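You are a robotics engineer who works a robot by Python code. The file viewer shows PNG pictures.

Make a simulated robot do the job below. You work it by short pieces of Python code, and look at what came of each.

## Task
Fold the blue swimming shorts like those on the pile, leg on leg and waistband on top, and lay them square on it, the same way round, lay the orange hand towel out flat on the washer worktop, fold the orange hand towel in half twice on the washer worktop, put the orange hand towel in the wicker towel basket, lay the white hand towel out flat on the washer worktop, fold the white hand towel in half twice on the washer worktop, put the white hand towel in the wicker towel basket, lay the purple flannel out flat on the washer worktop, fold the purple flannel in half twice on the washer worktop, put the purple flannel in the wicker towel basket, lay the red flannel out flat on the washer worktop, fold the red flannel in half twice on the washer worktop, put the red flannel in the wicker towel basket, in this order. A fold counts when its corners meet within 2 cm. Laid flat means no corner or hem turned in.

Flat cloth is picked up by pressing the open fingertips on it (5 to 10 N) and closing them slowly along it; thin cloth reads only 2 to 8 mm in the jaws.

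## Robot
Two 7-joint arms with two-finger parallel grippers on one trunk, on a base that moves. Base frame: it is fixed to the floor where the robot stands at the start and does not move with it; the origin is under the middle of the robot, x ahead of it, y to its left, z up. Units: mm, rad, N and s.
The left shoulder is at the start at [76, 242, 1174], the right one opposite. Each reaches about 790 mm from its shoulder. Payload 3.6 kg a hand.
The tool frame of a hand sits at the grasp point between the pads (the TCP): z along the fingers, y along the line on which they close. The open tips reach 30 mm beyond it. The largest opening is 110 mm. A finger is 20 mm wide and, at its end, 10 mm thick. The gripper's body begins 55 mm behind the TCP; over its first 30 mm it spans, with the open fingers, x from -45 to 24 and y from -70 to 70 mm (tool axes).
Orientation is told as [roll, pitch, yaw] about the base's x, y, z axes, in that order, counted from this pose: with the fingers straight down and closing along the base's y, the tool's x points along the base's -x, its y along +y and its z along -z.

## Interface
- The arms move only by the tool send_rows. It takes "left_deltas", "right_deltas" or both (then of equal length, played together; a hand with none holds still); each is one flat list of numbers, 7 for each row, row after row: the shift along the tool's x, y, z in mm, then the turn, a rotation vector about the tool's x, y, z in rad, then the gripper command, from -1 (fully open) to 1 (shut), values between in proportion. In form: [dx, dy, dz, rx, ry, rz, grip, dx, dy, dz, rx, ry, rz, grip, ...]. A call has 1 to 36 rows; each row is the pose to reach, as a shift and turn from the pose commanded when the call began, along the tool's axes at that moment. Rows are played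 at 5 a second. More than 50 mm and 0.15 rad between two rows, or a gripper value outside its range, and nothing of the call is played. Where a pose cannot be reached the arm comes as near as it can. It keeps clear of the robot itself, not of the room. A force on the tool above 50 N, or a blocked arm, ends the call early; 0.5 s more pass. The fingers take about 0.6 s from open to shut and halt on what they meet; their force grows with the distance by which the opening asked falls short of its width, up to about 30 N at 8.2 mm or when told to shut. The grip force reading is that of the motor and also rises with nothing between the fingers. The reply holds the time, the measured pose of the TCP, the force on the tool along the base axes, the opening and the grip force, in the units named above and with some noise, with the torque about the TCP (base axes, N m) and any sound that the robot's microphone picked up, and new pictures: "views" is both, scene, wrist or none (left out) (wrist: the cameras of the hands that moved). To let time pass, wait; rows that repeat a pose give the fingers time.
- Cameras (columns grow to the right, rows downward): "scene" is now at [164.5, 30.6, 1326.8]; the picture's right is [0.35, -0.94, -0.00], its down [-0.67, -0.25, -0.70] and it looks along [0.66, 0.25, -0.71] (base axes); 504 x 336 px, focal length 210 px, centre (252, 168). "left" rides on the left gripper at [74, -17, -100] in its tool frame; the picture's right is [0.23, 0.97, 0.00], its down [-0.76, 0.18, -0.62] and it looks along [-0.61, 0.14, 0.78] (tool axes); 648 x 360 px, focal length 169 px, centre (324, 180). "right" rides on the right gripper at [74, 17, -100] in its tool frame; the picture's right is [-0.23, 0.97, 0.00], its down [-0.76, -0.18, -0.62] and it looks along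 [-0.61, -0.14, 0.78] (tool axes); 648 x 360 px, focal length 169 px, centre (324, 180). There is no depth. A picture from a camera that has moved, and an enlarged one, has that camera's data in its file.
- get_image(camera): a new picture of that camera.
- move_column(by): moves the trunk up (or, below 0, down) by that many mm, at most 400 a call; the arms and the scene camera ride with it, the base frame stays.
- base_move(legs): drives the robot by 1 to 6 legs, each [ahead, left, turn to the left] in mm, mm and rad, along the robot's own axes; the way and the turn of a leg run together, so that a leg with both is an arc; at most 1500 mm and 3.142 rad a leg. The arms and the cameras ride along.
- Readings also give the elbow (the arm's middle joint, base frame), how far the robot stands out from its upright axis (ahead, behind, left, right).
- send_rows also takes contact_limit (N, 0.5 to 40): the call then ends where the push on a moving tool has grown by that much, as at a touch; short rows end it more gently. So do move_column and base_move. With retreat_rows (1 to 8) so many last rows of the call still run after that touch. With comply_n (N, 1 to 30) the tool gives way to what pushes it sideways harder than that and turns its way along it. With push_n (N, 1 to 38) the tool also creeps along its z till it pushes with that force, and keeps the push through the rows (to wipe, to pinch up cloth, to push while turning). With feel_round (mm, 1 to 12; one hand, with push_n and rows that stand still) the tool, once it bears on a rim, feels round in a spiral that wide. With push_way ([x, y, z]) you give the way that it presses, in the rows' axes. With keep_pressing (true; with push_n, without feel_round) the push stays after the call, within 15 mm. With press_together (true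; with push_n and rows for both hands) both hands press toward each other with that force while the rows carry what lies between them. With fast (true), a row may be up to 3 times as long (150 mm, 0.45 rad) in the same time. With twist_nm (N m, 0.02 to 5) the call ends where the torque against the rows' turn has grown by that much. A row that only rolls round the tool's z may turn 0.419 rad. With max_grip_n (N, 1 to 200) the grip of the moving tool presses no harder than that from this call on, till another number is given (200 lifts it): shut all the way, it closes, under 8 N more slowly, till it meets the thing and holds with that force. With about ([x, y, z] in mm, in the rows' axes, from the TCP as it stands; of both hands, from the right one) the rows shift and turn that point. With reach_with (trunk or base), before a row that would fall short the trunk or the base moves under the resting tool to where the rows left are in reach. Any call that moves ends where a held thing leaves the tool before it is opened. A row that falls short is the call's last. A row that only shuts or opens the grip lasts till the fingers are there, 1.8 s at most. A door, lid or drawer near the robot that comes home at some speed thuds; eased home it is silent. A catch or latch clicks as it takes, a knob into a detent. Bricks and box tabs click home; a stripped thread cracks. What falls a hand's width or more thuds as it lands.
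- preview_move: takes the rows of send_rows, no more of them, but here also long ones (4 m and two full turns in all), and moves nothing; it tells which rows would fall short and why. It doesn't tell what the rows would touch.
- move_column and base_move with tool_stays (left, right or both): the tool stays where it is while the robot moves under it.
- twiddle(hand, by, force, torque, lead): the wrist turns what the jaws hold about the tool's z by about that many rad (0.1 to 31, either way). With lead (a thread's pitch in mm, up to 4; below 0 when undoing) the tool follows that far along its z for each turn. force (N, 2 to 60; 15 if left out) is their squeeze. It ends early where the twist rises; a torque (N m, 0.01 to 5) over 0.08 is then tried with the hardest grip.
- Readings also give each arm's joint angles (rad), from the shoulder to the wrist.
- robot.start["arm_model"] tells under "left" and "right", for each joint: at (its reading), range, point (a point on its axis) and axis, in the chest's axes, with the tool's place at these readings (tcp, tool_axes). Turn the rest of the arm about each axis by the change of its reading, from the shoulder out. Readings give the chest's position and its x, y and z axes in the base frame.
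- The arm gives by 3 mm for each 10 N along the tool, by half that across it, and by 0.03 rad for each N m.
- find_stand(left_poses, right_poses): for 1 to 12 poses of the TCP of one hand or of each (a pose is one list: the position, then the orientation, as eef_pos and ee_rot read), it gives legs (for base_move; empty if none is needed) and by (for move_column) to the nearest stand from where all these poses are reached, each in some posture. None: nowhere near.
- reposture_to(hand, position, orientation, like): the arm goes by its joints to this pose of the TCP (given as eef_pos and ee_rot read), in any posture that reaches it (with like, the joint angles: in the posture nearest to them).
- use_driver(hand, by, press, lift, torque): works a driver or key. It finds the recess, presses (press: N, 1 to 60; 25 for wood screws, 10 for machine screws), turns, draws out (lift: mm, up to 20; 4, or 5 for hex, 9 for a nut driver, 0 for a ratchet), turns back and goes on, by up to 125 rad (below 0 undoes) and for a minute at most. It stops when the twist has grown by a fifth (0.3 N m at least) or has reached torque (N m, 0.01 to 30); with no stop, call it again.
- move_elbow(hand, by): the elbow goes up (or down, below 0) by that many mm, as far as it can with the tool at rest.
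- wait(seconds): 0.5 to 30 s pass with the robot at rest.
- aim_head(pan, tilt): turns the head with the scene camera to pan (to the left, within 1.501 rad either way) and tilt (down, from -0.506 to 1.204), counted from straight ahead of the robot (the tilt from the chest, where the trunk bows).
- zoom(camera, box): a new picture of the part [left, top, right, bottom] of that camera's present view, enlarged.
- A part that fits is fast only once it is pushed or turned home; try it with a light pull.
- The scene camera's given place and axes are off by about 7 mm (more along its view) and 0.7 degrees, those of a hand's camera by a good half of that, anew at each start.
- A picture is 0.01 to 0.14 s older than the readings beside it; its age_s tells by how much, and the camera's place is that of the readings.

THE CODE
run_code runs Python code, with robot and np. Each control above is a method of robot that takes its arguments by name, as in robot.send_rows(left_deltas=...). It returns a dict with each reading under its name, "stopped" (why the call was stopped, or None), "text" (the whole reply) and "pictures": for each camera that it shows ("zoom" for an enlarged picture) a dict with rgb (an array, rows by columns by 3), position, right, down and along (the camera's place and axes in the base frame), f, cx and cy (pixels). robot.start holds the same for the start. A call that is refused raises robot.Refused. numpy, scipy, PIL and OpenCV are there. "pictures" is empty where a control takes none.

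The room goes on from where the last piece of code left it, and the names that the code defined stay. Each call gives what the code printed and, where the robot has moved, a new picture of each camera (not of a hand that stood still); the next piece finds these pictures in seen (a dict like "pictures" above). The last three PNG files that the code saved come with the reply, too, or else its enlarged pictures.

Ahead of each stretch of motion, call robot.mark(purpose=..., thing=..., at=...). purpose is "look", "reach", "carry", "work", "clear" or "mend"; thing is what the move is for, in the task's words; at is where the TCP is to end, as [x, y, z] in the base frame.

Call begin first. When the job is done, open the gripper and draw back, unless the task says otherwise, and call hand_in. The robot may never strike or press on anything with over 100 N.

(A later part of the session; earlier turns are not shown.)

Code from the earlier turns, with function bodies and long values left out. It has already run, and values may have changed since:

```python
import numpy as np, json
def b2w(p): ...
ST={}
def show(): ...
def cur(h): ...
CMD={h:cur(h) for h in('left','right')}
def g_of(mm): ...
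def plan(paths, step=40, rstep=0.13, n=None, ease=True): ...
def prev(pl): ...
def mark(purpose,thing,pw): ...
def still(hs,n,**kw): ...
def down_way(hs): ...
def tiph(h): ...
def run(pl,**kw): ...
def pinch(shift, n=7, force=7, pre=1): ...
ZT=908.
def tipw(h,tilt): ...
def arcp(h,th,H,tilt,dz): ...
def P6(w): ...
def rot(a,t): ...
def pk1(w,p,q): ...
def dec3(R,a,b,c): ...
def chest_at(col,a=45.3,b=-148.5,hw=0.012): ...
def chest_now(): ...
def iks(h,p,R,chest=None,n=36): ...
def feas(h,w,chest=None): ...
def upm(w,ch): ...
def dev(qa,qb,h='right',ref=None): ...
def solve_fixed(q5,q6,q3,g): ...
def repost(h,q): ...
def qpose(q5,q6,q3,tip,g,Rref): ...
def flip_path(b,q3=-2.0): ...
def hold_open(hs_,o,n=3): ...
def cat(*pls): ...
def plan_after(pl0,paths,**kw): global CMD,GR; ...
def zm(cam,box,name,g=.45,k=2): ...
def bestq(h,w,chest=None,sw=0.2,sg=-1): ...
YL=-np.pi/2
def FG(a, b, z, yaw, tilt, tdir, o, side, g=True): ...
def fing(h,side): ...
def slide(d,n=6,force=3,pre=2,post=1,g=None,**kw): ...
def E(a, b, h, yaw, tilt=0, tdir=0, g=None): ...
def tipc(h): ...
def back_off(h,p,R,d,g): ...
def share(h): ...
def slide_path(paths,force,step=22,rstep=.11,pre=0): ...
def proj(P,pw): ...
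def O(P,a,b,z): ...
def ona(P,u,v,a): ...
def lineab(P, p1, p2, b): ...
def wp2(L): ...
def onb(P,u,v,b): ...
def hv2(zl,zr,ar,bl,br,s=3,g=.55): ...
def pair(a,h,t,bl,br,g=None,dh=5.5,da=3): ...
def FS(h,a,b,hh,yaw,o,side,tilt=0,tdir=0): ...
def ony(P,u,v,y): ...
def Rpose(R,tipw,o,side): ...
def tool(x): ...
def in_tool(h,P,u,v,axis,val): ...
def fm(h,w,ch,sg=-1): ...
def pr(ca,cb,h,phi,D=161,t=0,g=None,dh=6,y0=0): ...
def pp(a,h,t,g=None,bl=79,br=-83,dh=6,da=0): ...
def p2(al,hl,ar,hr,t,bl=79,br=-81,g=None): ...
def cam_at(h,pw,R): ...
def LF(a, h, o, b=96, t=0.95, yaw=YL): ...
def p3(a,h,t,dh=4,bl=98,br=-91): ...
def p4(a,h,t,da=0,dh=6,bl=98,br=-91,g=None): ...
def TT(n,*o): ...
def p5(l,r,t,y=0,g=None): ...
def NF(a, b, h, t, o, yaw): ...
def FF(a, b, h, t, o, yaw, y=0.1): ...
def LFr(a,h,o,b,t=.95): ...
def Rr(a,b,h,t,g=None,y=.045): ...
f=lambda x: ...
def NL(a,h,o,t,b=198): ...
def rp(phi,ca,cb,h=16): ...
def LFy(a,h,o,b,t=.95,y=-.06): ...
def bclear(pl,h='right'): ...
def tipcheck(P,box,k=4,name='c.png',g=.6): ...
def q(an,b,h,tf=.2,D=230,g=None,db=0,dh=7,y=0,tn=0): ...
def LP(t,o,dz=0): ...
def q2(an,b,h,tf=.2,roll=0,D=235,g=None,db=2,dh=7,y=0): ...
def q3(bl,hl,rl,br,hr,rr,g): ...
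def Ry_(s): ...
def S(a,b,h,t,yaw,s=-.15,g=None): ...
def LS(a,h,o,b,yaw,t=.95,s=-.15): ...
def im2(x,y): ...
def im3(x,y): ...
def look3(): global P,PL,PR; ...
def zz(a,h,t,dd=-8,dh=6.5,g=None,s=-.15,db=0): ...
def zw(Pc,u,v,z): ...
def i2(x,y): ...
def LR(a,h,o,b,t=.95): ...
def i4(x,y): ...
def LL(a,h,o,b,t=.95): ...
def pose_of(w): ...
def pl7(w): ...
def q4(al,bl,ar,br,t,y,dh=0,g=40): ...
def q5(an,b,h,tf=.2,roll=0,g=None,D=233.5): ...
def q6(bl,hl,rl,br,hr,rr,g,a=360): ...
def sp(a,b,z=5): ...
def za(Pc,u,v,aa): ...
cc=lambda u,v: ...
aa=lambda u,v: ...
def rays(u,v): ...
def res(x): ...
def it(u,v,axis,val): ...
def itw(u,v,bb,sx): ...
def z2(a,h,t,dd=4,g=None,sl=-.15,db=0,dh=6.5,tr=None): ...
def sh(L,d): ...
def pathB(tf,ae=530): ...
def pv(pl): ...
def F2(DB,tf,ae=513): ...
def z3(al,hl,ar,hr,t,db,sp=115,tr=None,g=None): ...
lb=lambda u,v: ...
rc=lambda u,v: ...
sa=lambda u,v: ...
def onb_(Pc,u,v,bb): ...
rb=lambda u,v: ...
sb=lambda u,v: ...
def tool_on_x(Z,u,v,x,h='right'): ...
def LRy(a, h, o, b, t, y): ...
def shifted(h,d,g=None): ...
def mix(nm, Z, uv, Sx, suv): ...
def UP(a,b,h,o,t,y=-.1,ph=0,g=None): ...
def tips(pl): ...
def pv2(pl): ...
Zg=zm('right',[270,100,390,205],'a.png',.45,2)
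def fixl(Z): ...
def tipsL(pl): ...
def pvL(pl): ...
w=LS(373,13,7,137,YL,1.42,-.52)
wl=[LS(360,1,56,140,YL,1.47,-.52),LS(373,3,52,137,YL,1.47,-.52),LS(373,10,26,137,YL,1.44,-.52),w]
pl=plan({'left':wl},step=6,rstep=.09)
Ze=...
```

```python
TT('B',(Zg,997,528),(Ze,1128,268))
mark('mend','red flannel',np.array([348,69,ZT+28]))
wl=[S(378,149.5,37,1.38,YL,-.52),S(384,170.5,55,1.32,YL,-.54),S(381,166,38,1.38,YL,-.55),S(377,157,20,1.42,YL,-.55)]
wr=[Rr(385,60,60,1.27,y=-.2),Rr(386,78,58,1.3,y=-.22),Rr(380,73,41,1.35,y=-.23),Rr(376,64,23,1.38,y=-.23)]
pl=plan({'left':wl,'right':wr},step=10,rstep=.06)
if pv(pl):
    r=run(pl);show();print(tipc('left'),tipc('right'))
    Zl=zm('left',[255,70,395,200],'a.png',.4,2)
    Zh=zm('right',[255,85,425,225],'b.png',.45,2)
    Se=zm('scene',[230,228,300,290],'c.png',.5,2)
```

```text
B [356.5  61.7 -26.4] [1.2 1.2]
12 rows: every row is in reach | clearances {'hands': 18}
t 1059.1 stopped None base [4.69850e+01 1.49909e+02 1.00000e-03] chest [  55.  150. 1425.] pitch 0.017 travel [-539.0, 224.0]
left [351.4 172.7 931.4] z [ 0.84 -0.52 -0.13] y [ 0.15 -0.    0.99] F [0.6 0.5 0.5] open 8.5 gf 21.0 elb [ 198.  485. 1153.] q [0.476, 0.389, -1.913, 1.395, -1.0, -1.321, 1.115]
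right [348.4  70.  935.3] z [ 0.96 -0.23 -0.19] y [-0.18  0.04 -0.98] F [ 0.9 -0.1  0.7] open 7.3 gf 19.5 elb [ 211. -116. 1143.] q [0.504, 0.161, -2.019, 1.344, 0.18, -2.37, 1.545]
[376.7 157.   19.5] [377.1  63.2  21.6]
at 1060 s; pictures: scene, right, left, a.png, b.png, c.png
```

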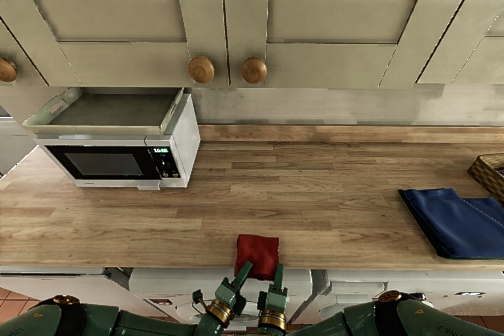

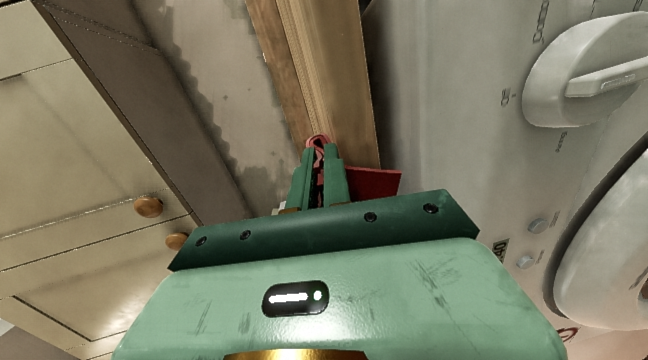

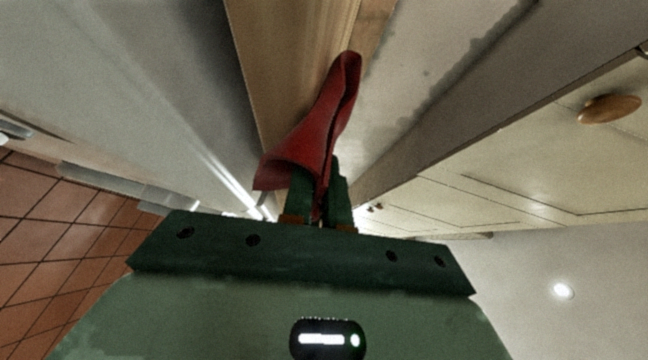

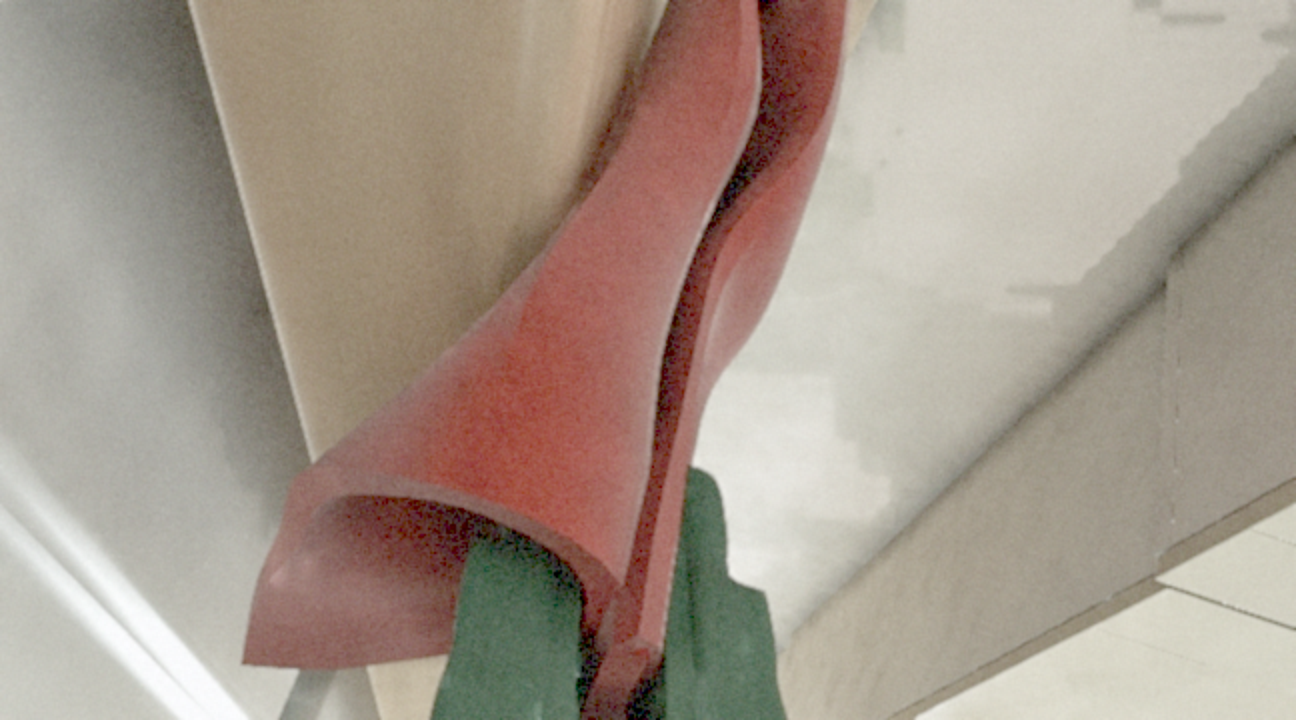

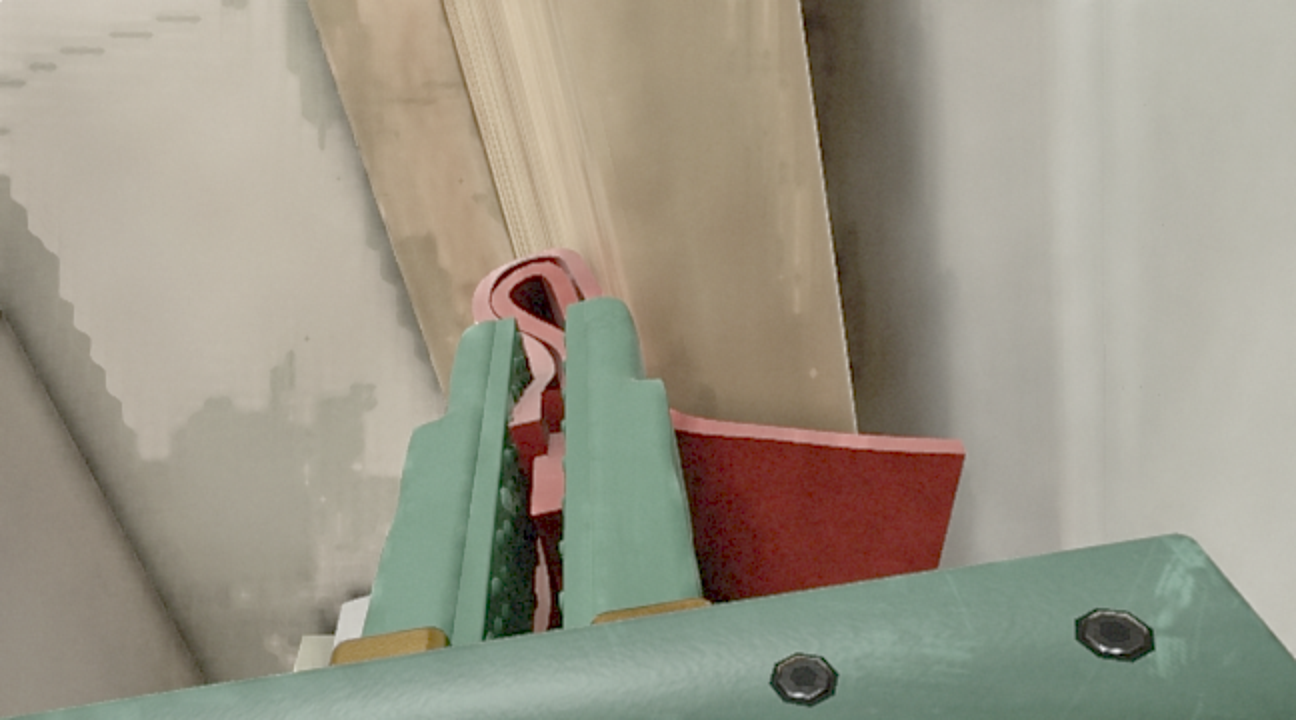

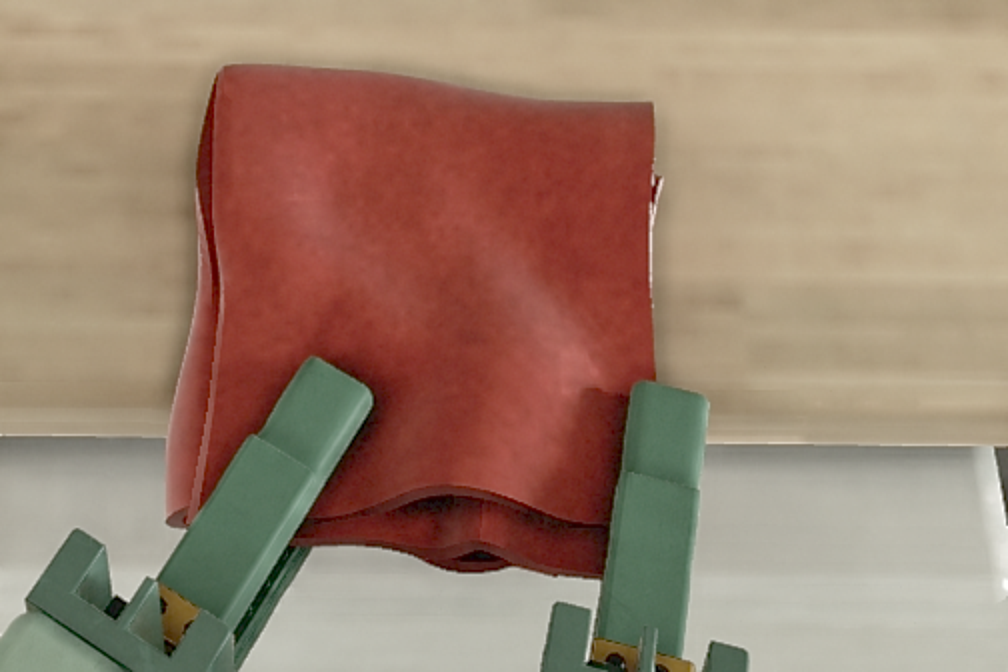

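```python
TT('B',(fixl(Zl),246,662),(Zh,963,447))
print([onb_(Zh,963,447,bb) for bb in(62,68,74,80,86)])
for n,(u,v,h) in dict(farR=(653,102,26),inner=(662,178,15),V=(222,66,22),Rmid=(652,300,22),loop=(168,520,-12),Lmid=(198,180,8)).items(): print(n,zw(Se,u,v,h))
for n,(u,v) in dict(Bedge1=(680,420),Bedge2=(800,437),Bfar=(590,275)).items(): print(n,[onb_(Zh,u,v,bb) for bb in(60,68,76)])
```

```text
B [351.6  88.9 -37.7] [4.3 4.3]
[array([306.4,  62. ,  -9. ]), array([317.2,  68. , -14.7]), array([328. ,  74. , -20.4]), array([338.9,  80. , -26.2]), array([349.7,  86. , -31.9])]
farR [465.8  64.7  26. ]
inner [447.3  62.6  15. ]
V [478.8 194.3  22. ]
Rmid [408.7  69.5  22. ]
loop [360.8 205.3 -12. ]
Lmid [449.4 200.7   8. ]
Bedge1 [array([329.4,  60. ,  13. ]), array([349.4,  68. ,   9.6]), array([369.3,  76. ,   6.1])]
Bedge2 [array([315. ,  60. ,   3.7]), array([332. ,  68. ,  -1.7]), array([349. ,  76. ,  -7.1])]
Bfar [array([428. ,  60. ,   8.3]), array([468.5,  68. ,   3.8]), array([508.9,  76. ,  -0.6])]
at 1060 s; pictures: none, as the robot has not moved
```

```python
mark('mend','red flannel',np.array([303,78,ZT-22]))
wr=[LRy(372,12,24,64,1.38,-.22),LRy(356,0,36,65,1.38,-.16),LRy(332,-14,38,68,1.38,-.02),LRy(324,-32,32,76,1.42,.12),LRy(330,-46,26,82,1.48,.22)]
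pl=plan({'right':wr},step=12,rstep=.07)
tips(pl)
if pv2(pl):
    r=run(pl);show();print(tipc('left'),fing('right',1)-[0,0,ZT])
    Zl=zm('left',[255,70,395,200],'a.png',.4,2)
    Zh=zm('right',[235,75,405,225],'b.png',.45,2)
    Se=zm('scene',[230,228,300,290],'c.png',.5,2)
```

```text
low [370.  64.  11.] up [375.  63.  36.] 26
low [359.  65.   2.] up [365.  64.  36.] 34
low [349.  66.  -3.] up [355.  65.  32.] 37
low [338.  66.  -9.] up [345.  66.  28.] 37
low [331.  69. -15.] up [338.  68.  22.] 38
low [326.  72. -22.] up [332.  72.  12.] 35
low [324.  76. -31.] up [329.  76.   2.] 32
low [326.  78. -38.] up [329.  79.  -9.] 29
low [328.  81. -43.] up [331.  81. -16.] 27
low [330.  82. -46.] up [332.  83. -20.] 26
10 rows: right hand would fall short: row 8, 9, 10 (row 8: the arm would meet the robot's body; short by 6.0 mm and 0.035 rad | clearances {'hands': 20}
at 1060 s; pictures: scene
```

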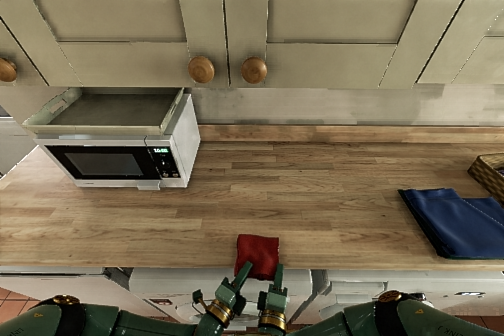

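```python
wr=[LRy(372,12,24,64,1.38,-.22),LRy(356,0,36,64,1.36,-.12),LRy(334,-14,38,62,1.33,.1),LRy(326,-32,32,64,1.33,.34),LRy(332,-47,26,72,1.36,.5)]
wr2=[LRy(366,-44,26,94,1.38,.5),LRy(368,-30,3,94,1.38,.5),LRy(376,0,3,72,1.38,.66)]
pl=plan({'right':wr},step=12,rstep=.08)
print(pv2(plan({'right':wr+wr2},step=25,rstep=.1)))
```

```text
13 rows: every row is in reach | clearances {'hands': 21}
True
at 1060 s; pictures: scene
```

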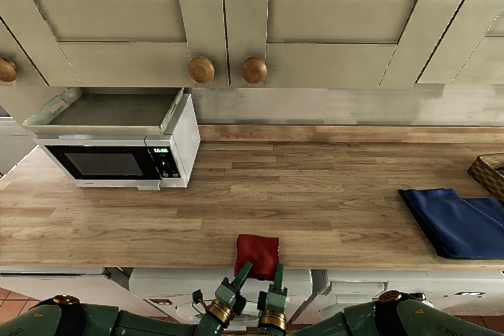

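```python
mark('mend','red flannel',np.array([308,60,ZT-28]))
if pv2(pl):
    r=run(pl);show();print(tipc('left'),fing('right',1)-[0,0,ZT],fing('right',-1)-[0,0,ZT])
    Zl=zm('left',[255,70,395,200],'a.png',.4,2)
    Zh=zm('right',[215,55,395,215],'b.png',.45,2)
    Se=zm('scene',[230,228,300,290],'c.png',.5,2)
```

```text
11 rows: every row is in reach | clearances {'hands': 21}
t 1062.2 stopped None base [4.69850e+01 1.49909e+02 1.00000e-03] chest [  55.  150. 1426.] pitch 0.017 travel [-539.0, 224.0]
left [351.3 172.8 931.5] z [ 0.84 -0.52 -0.13] y [ 0.15 -0.    0.99] F [0.5 0.3 0.2] open 8.5 gf 20.7 elb [ 198.  485. 1153.] q [0.476, 0.389, -1.913, 1.396, -0.998, -1.319, 1.114]
right [309.5  58.4 877.9] z [ 0.86  0.47 -0.21] y [-0.18 -0.11 -0.98] F [0.5 0.2 0.7] open 26.3 gf 0.1 elb [ 221. -173. 1160.] q [0.586, 0.326, -2.372, 1.285, -0.595, -1.716, 1.4]
[376.6 157.1  19.5] [332.8  71.1 -49.2] [337.6  73.9 -23.5]
at 1062 s; pictures: scene, right, a.png, b.png, c.png
```

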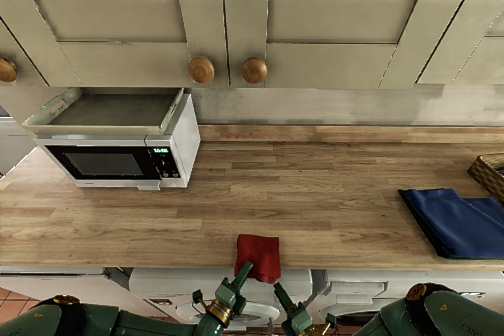

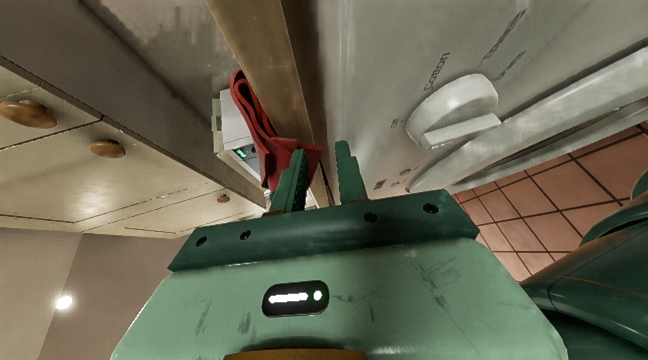

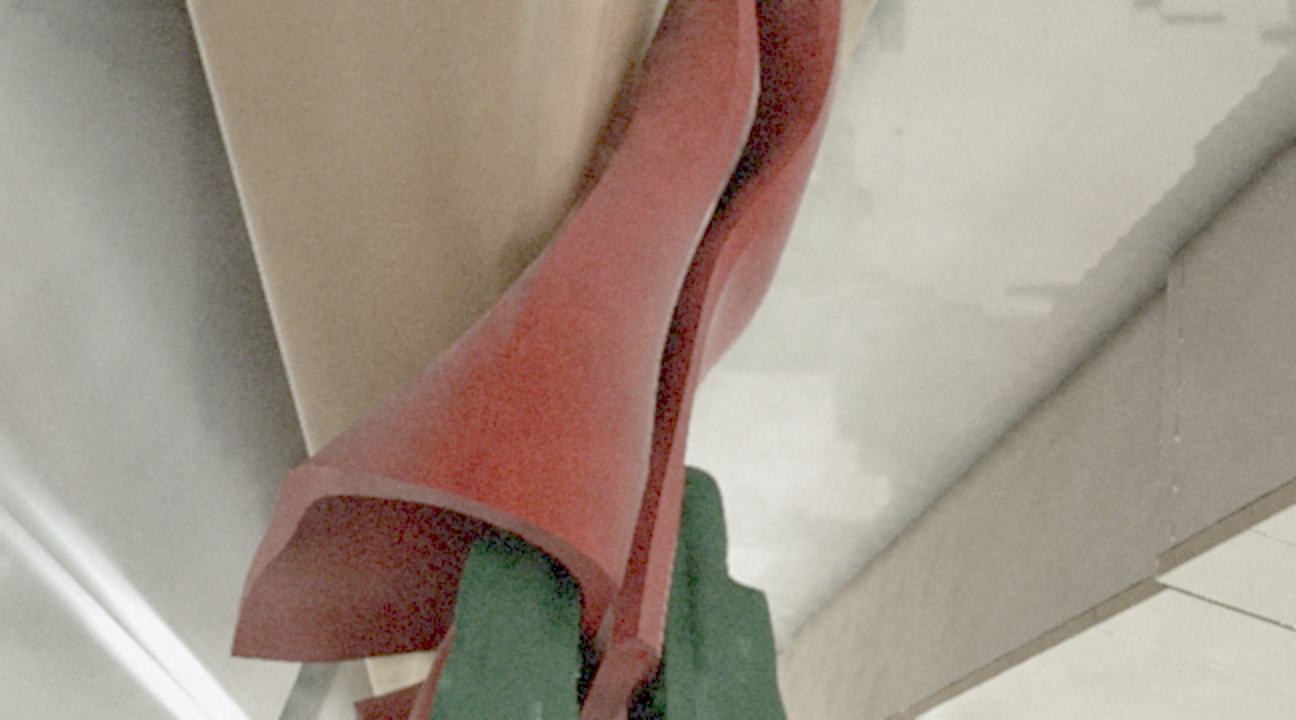

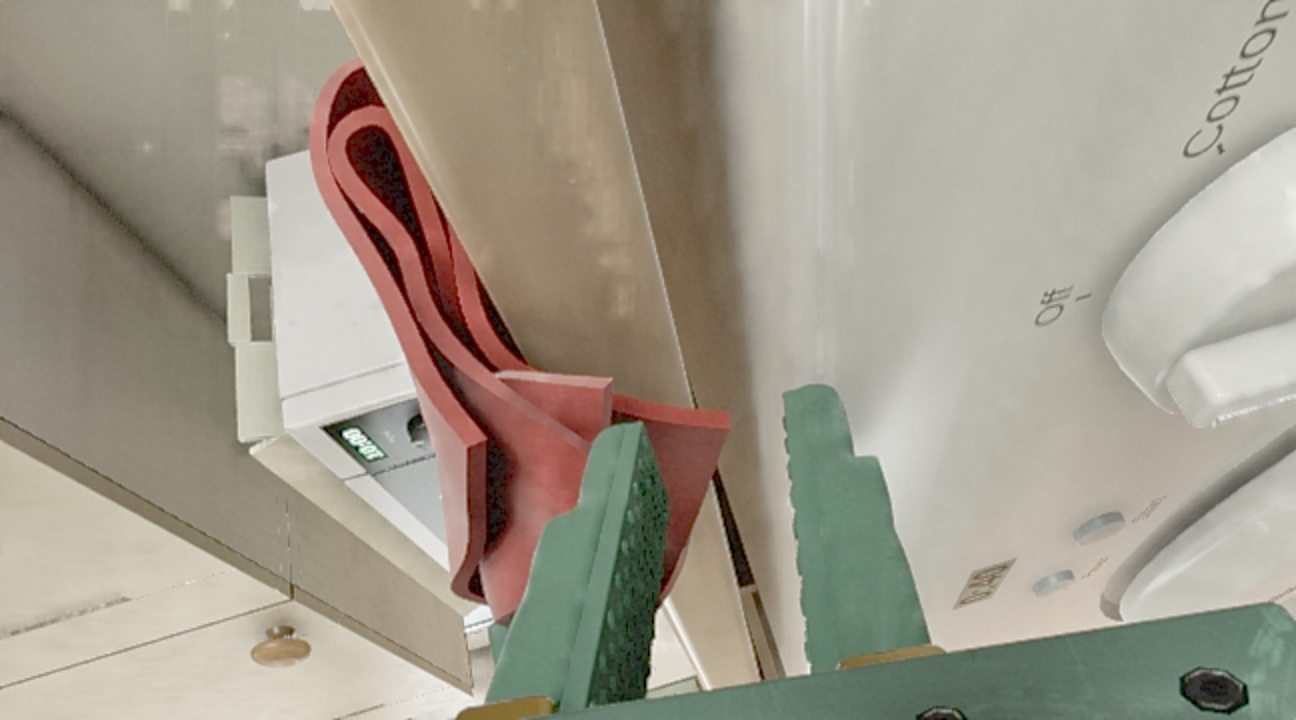

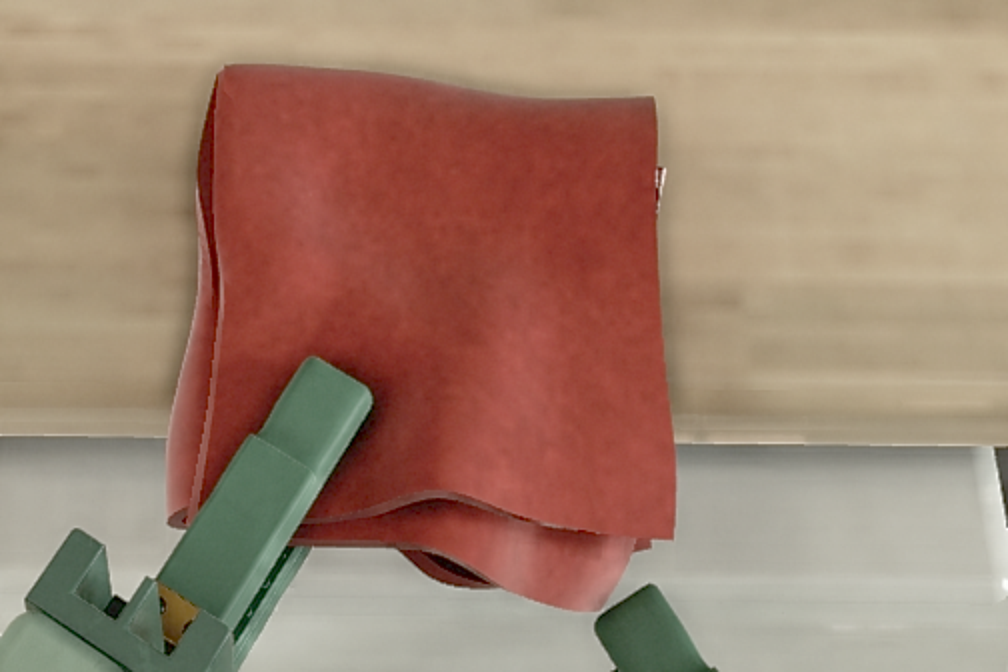

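```python
mix('OU',Zh,(477,443),Se,(673,538));mix('T',Zh,(608,383),Se,(651,547))
Zk=fixl(Zl)
TT('B',(Zk,233,655),(Zh,725,420));TT('IU',(Zk,357,704),(Se,600,610))
print([onb_(Zh,725,420,bb) for bb in(78,84,90,96)])
print('Bedge',[onb_(Zh,620,404,bb) for bb in(74,80,86)],[onb_(Zh,530,365,bb) for bb in(70,76,82)])
print('T near',zw(Se,460,585,-8),zw(Se,410,552,0),'IU near',zw(Se,500,587,-5),zw(Se,430,552,8))
Zl2=zm('left',[235,150,335,230],'a.png',.38,2)
Zi=zm('right',[260,110,350,200],'b.png',.4,2)
```

```text
OU hand cam [351.1  65.2  10.7] scene [351.1  67.3   6.7]
T hand cam [356.8  66.8 -16.7] scene [356.8  70.2 -20.7]
B [351.8  86.9 -41.5] [3.9 3.9]
IU [344.5  86.3 -18.4] [4.2 4.2]
[array([347.9,  78. , -37.3]), array([352. ,  84. , -37.8]), array([356. ,  90. , -38.3]), array([360.1,  96. , -38.9])]
Bedge [array([356.6,  74. , -17.4]), array([361.2,  80. , -17. ]), array([365.8,  86. , -16.7])] [array([369.9,  70. ,  -1.8]), array([375.3,  76. ,  -0.7]), array([380.6,  82. ,   0.4])]
T near [343.4 124.4  -8. ] [349.3 138.1   0. ] IU near [342.1 113.7  -5. ] [346.9 133.    8. ]
at 1062 s; pictures: a.png, b.png
```

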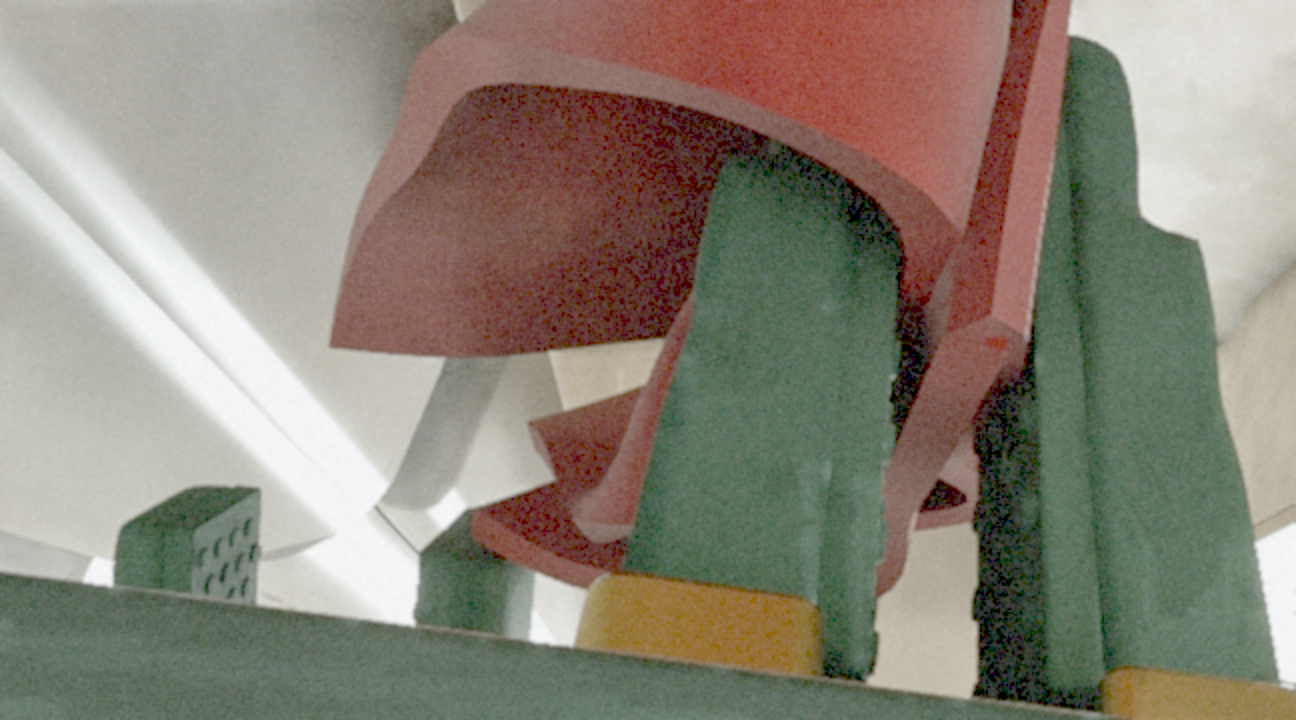

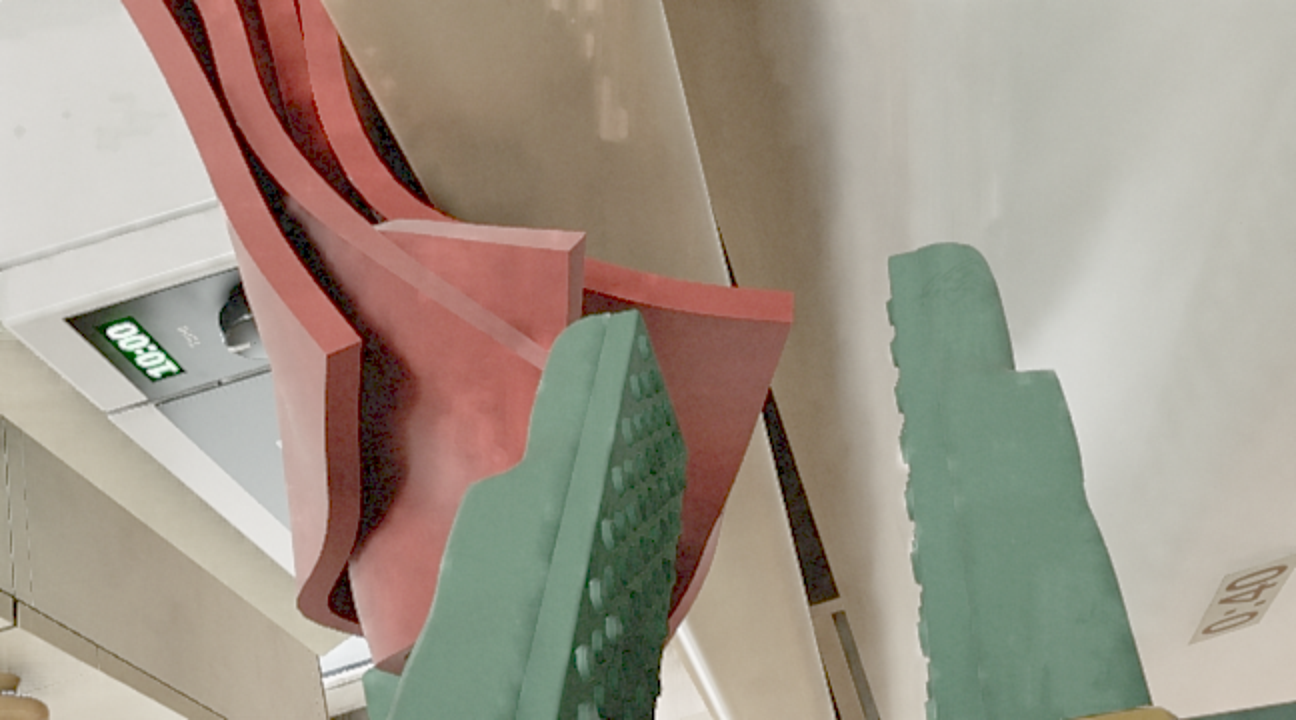

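```python
mark('mend','red flannel',np.array([335,80,ZT-24]))
wr=[UP(331,75,-33,22,1.42,.5),UP(341,83,-33,20,1.46,.5),UP(352,89,-31,20,1.46,.5),UP(361,93,-18,29,1.46,.5)]
pl=plan({'right':wr},step=6,rstep=.05)
tips(pl)
if pv2(pl):
    r=run(pl);show();print(tipc('left'),fing('right',1)-[0,0,ZT],fing('right',-1)-[0,0,ZT])
    Zl2=zm('left',[235,140,345,230],'a.png',.38,2)
    Zi=zm('right',[250,100,360,205],'b.png',.4,2)
    Se=zm('scene',[230,228,300,290],'c.png',.5,2)
```

```text
low [330.  72. -50.] up [334.  75. -26.] 25
low [328.  73. -54.] up [332.  75. -31.] 23
low [328.  74. -55.] up [331.  75. -33.] 22
low [332.  77. -54.] up [335.  78. -33.] 21
low [338.  81. -53.] up [340.  82. -33.] 20
low [342.  84. -53.] up [344.  85. -33.] 20
low [347.  87. -52.] up [349.  88. -32.] 20
low [351.  89. -51.] up [353.  90. -30.] 21
low [355.  90. -50.] up [357.  91. -25.] 25
low [357.  91. -48.] up [360.  93. -20.] 28
low [358.  91. -47.] up [361.  93. -18.] 29
11 rows: every row is in reach | clearances {'hands': 73}
t 1064.7 stopped None base [4.67640e+01 1.49874e+02 1.00000e-03] chest [  53.  148. 1425.] pitch 0.016 travel [-539.0, 224.0]
left [349.2 171.4 932. ] z [ 0.84 -0.52 -0.13] y [ 0.15 -0.    0.99] F [0.6 0.3 0.4] open 8.5 gf 20.6 elb [ 198.  485. 1152.] q [0.476, 0.389, -1.913, 1.4, -0.997, -1.319, 1.11]
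right [322.3  71.9 873.8] z [ 0.87  0.47 -0.14] y [-0.12 -0.06 -0.99] F [-20.3  -9.8  -5. ] open 29.6 gf 4.6 elb [ 196. -166. 1145.] q [0.478, 0.316, -2.178, 1.141, -0.808, -1.613, 1.393]
[374.5 155.8  20.1] [346.6  85.2 -52.9] [350.2  87.  -23.6]
at 1065 s; pictures: scene, right, a.png, b.png, c.png
```

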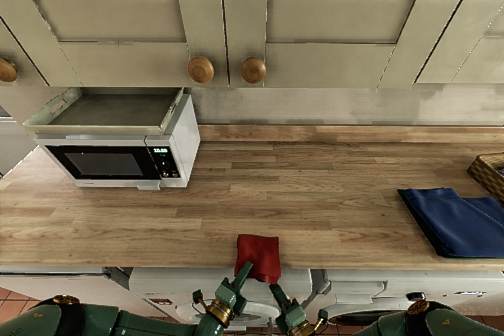

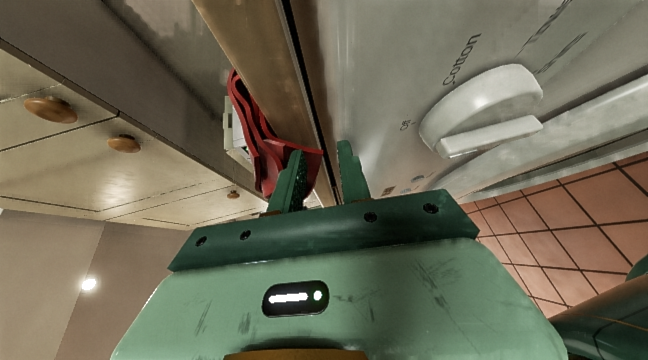

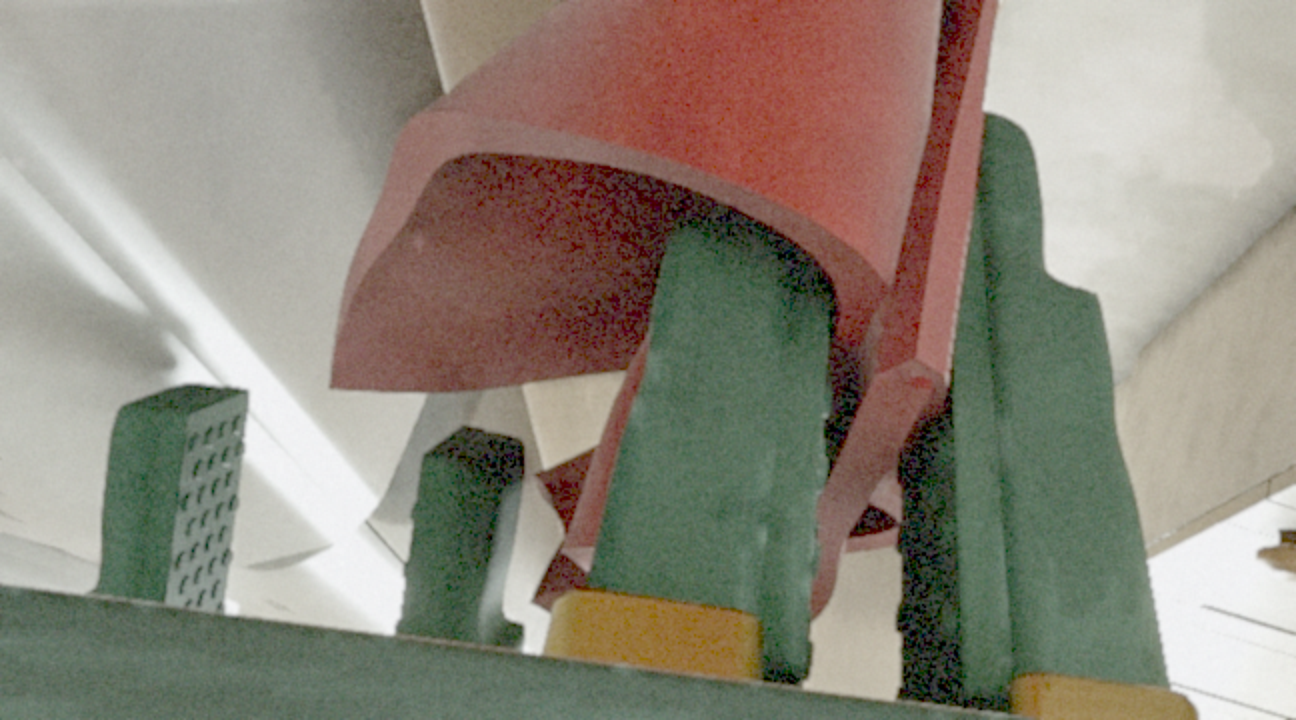

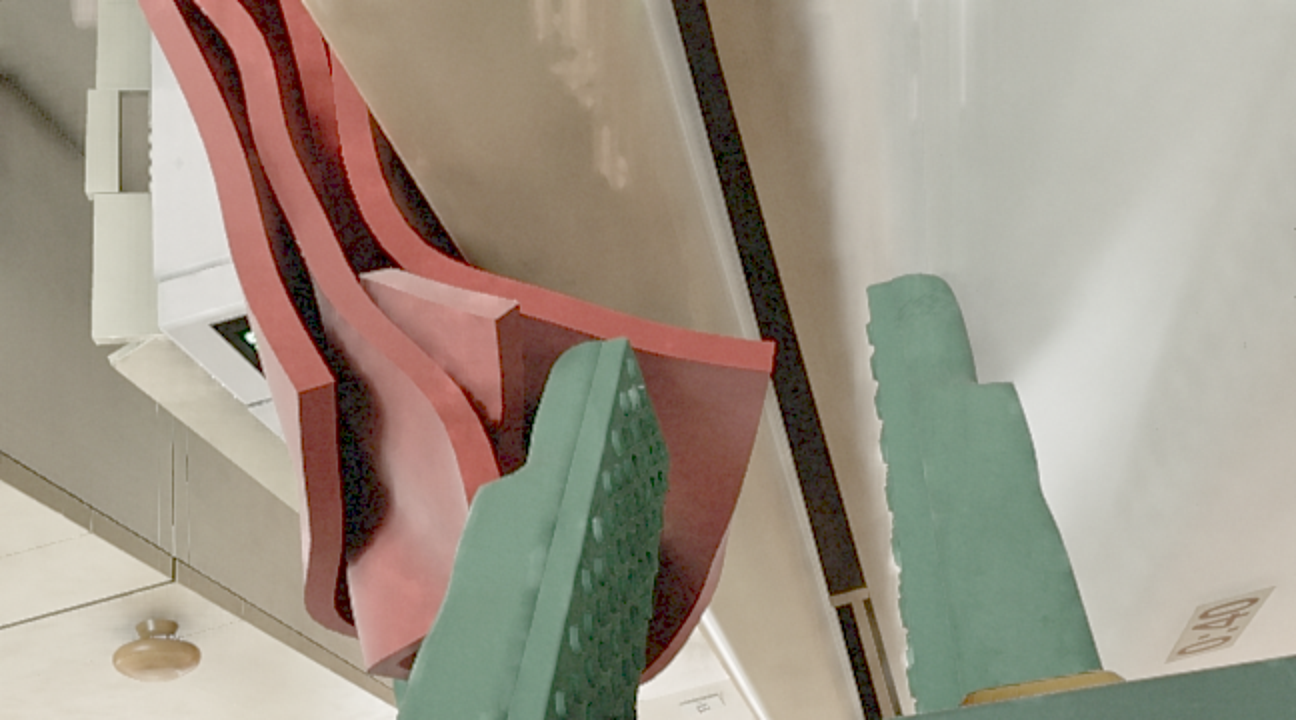

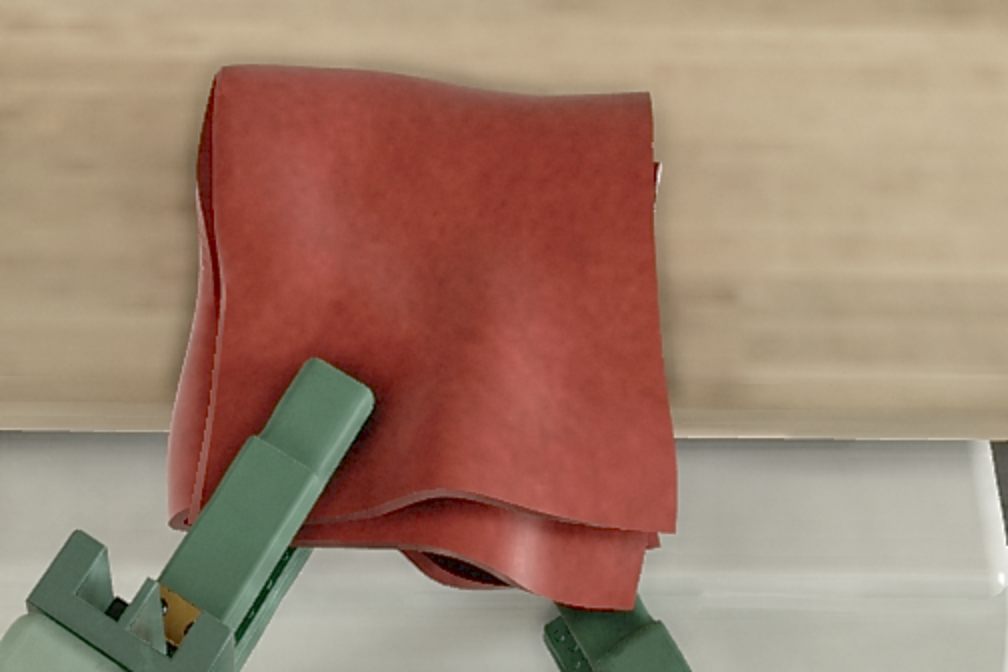

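```python
mark('mend','red flannel',np.array([320,71,ZT-26]))
wr=[UP(346,85,-19,29,1.46,.5),UP(346,85,-17,24,1.46,.5)]
pl=plan({'right':wr},n=3,ease=False)
r=run(pl);show();print(tipc('left'),fing('right',1)-[0,0,ZT],fing('right',-1)-[0,0,ZT])
Zl2=zm('left',[235,140,345,230],'a.png',.38,2)
Zi=zm('right',[250,100,360,205],'b.png',.4,2)
Se=zm('scene',[230,228,300,290],'c.png',.5,2)
```

```text
t 1065.7 stopped None base [4.7236e+01 1.5004e+02 1.0000e-03] chest [  55.  150. 1425.] pitch 0.017 travel [-539.0, 224.0]
left [351.  172.9 931.6] z [ 0.84 -0.52 -0.13] y [ 0.15 -0.    0.99] F [0.4 0.6 0.1] open 8.5 gf 20.6 elb [ 198.  485. 1152.] q [0.476, 0.389, -1.913, 1.398, -0.997, -1.319, 1.112]
right [330.5  74.6 886.5] z [ 0.87  0.48 -0.09] y [-0.07 -0.05 -1.  ] F [ 0.9 -0.3  0.5] open 23.5 gf 0.1 elb [ 200. -168. 1147.] q [0.489, 0.325, -2.169, 1.155, -0.834, -1.642, 1.4]
[376.3 157.2  19.6] [355.8  88.5 -35.8] [357.5  89.6 -12.4]
at 1066 s; pictures: scene, right, a.png, b.png, c.png
```

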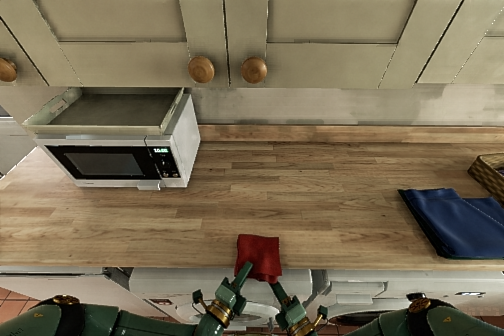

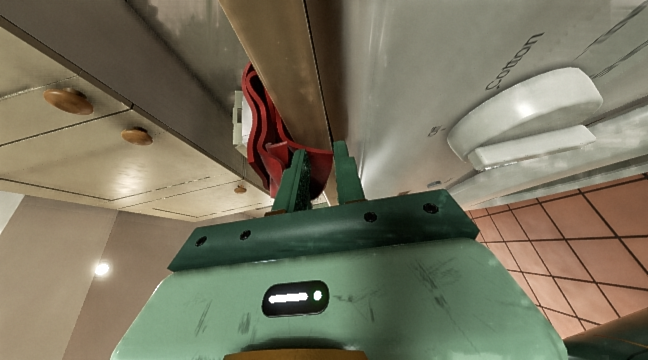

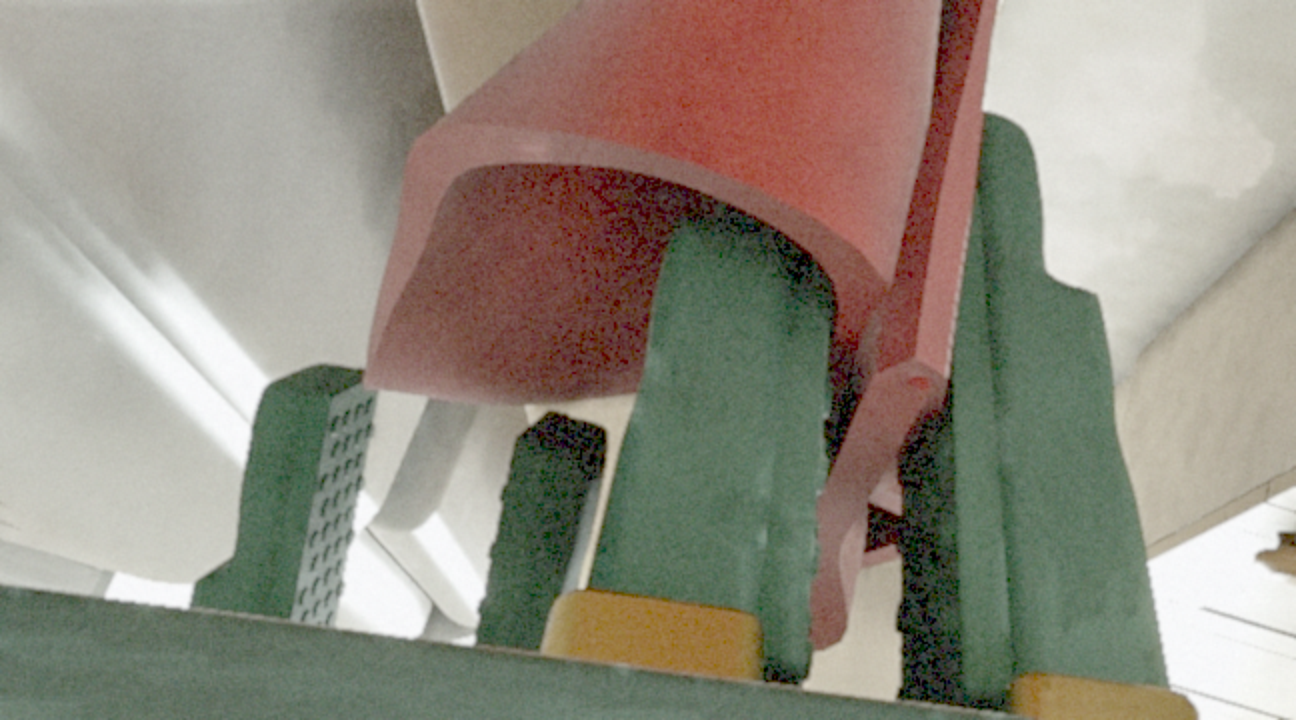

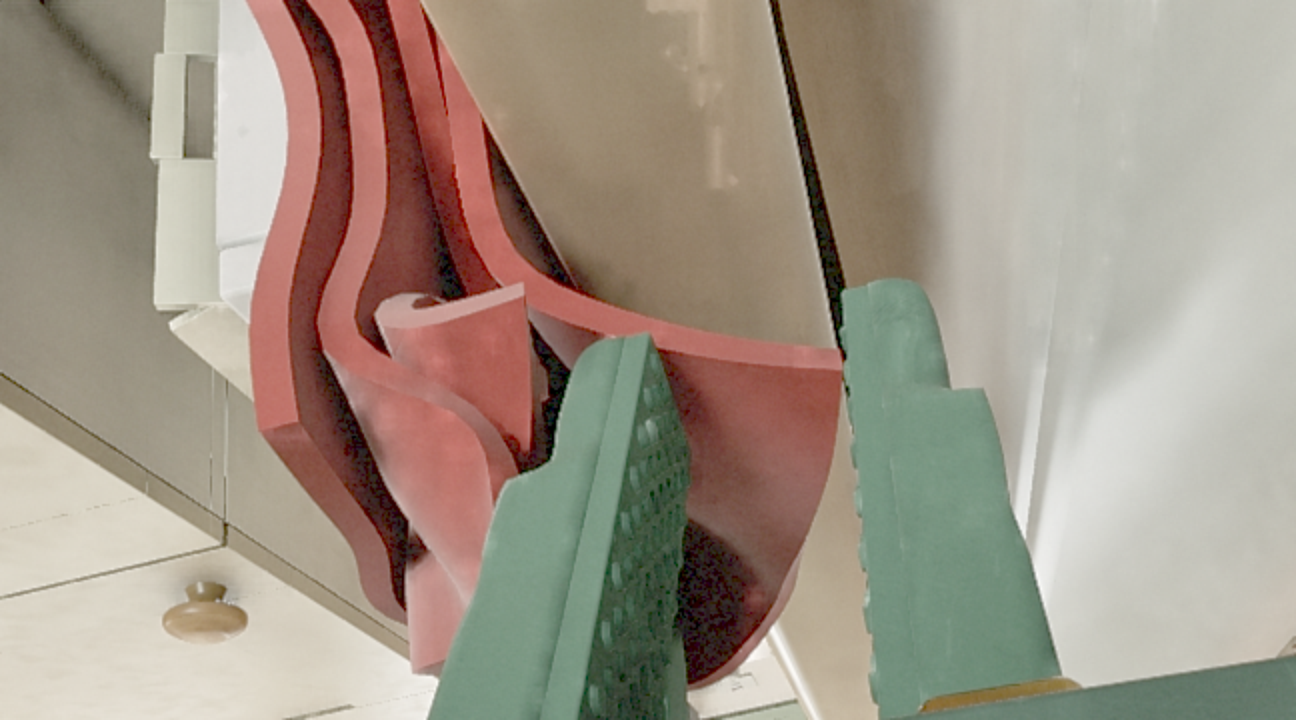

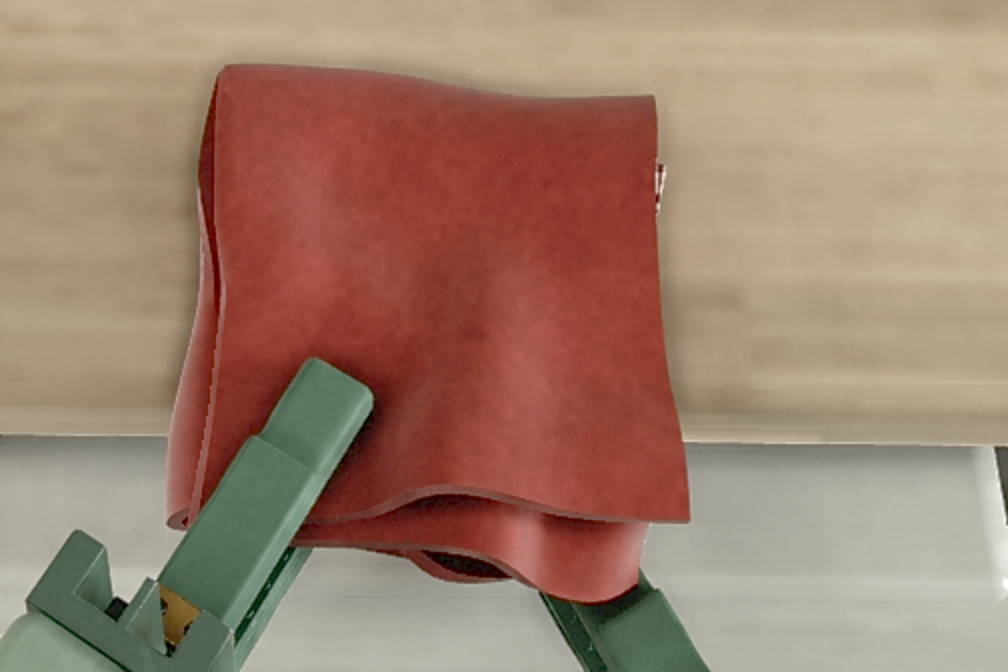

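```python
print((b2w(CMD['right'][0])-b2w(cur('right')[0])).round(1))
mark('mend','red flannel',np.array([315,74,ZT+12]))
wr=[LRy(349,-27,22,88,1.49,.5),LRy(344,-17,18,88,1.49,.5),LRy(341,-6,15,88,1.49,.5),LRy(341,0,15,88,1.49,.5)]
pl=plan({'right':wr},step=7)
tips(pl)
if pv2(pl):
    r=run(pl);print(b2w(ST['right_ft_force']).round(1),fing('right',1)-[0,0,ZT],fing('right',-1)-[0,0,ZT])
    Zl2=zm('left',[235,140,345,230],'a.png',.38,2)
    Zi=zm('right',[250,100,360,205],'b.png',.4,2)
    Se=zm('scene',[230,228,300,290],'c.png',.5,2)
```

```text
[0. 0. 0.]
low [353.  88. -33.] up [355.  89. -10.] 23
low [349.  88. -27.] up [351.  89.  -5.] 22
low [346.  88. -21.] up [347.  89.  -1.] 19
low [343.  88. -14.] up [344.  89.   3.] 17
low [341.  88.  -7.] up [342.  89.   8.] 15
low [341.  88.  -2.] up [342.  89.  13.] 15
low [341.  88.  -0.] up [342.  89.  15.] 15
7 rows: every row is in reach | clearances {'hands': 68}
[ 0.8 -0.1  0.5] [341.4  88.4  -0.5] [342.5  89.   14.3]
at 1067 s; pictures: scene, right, a.png, b.png, c.png
```

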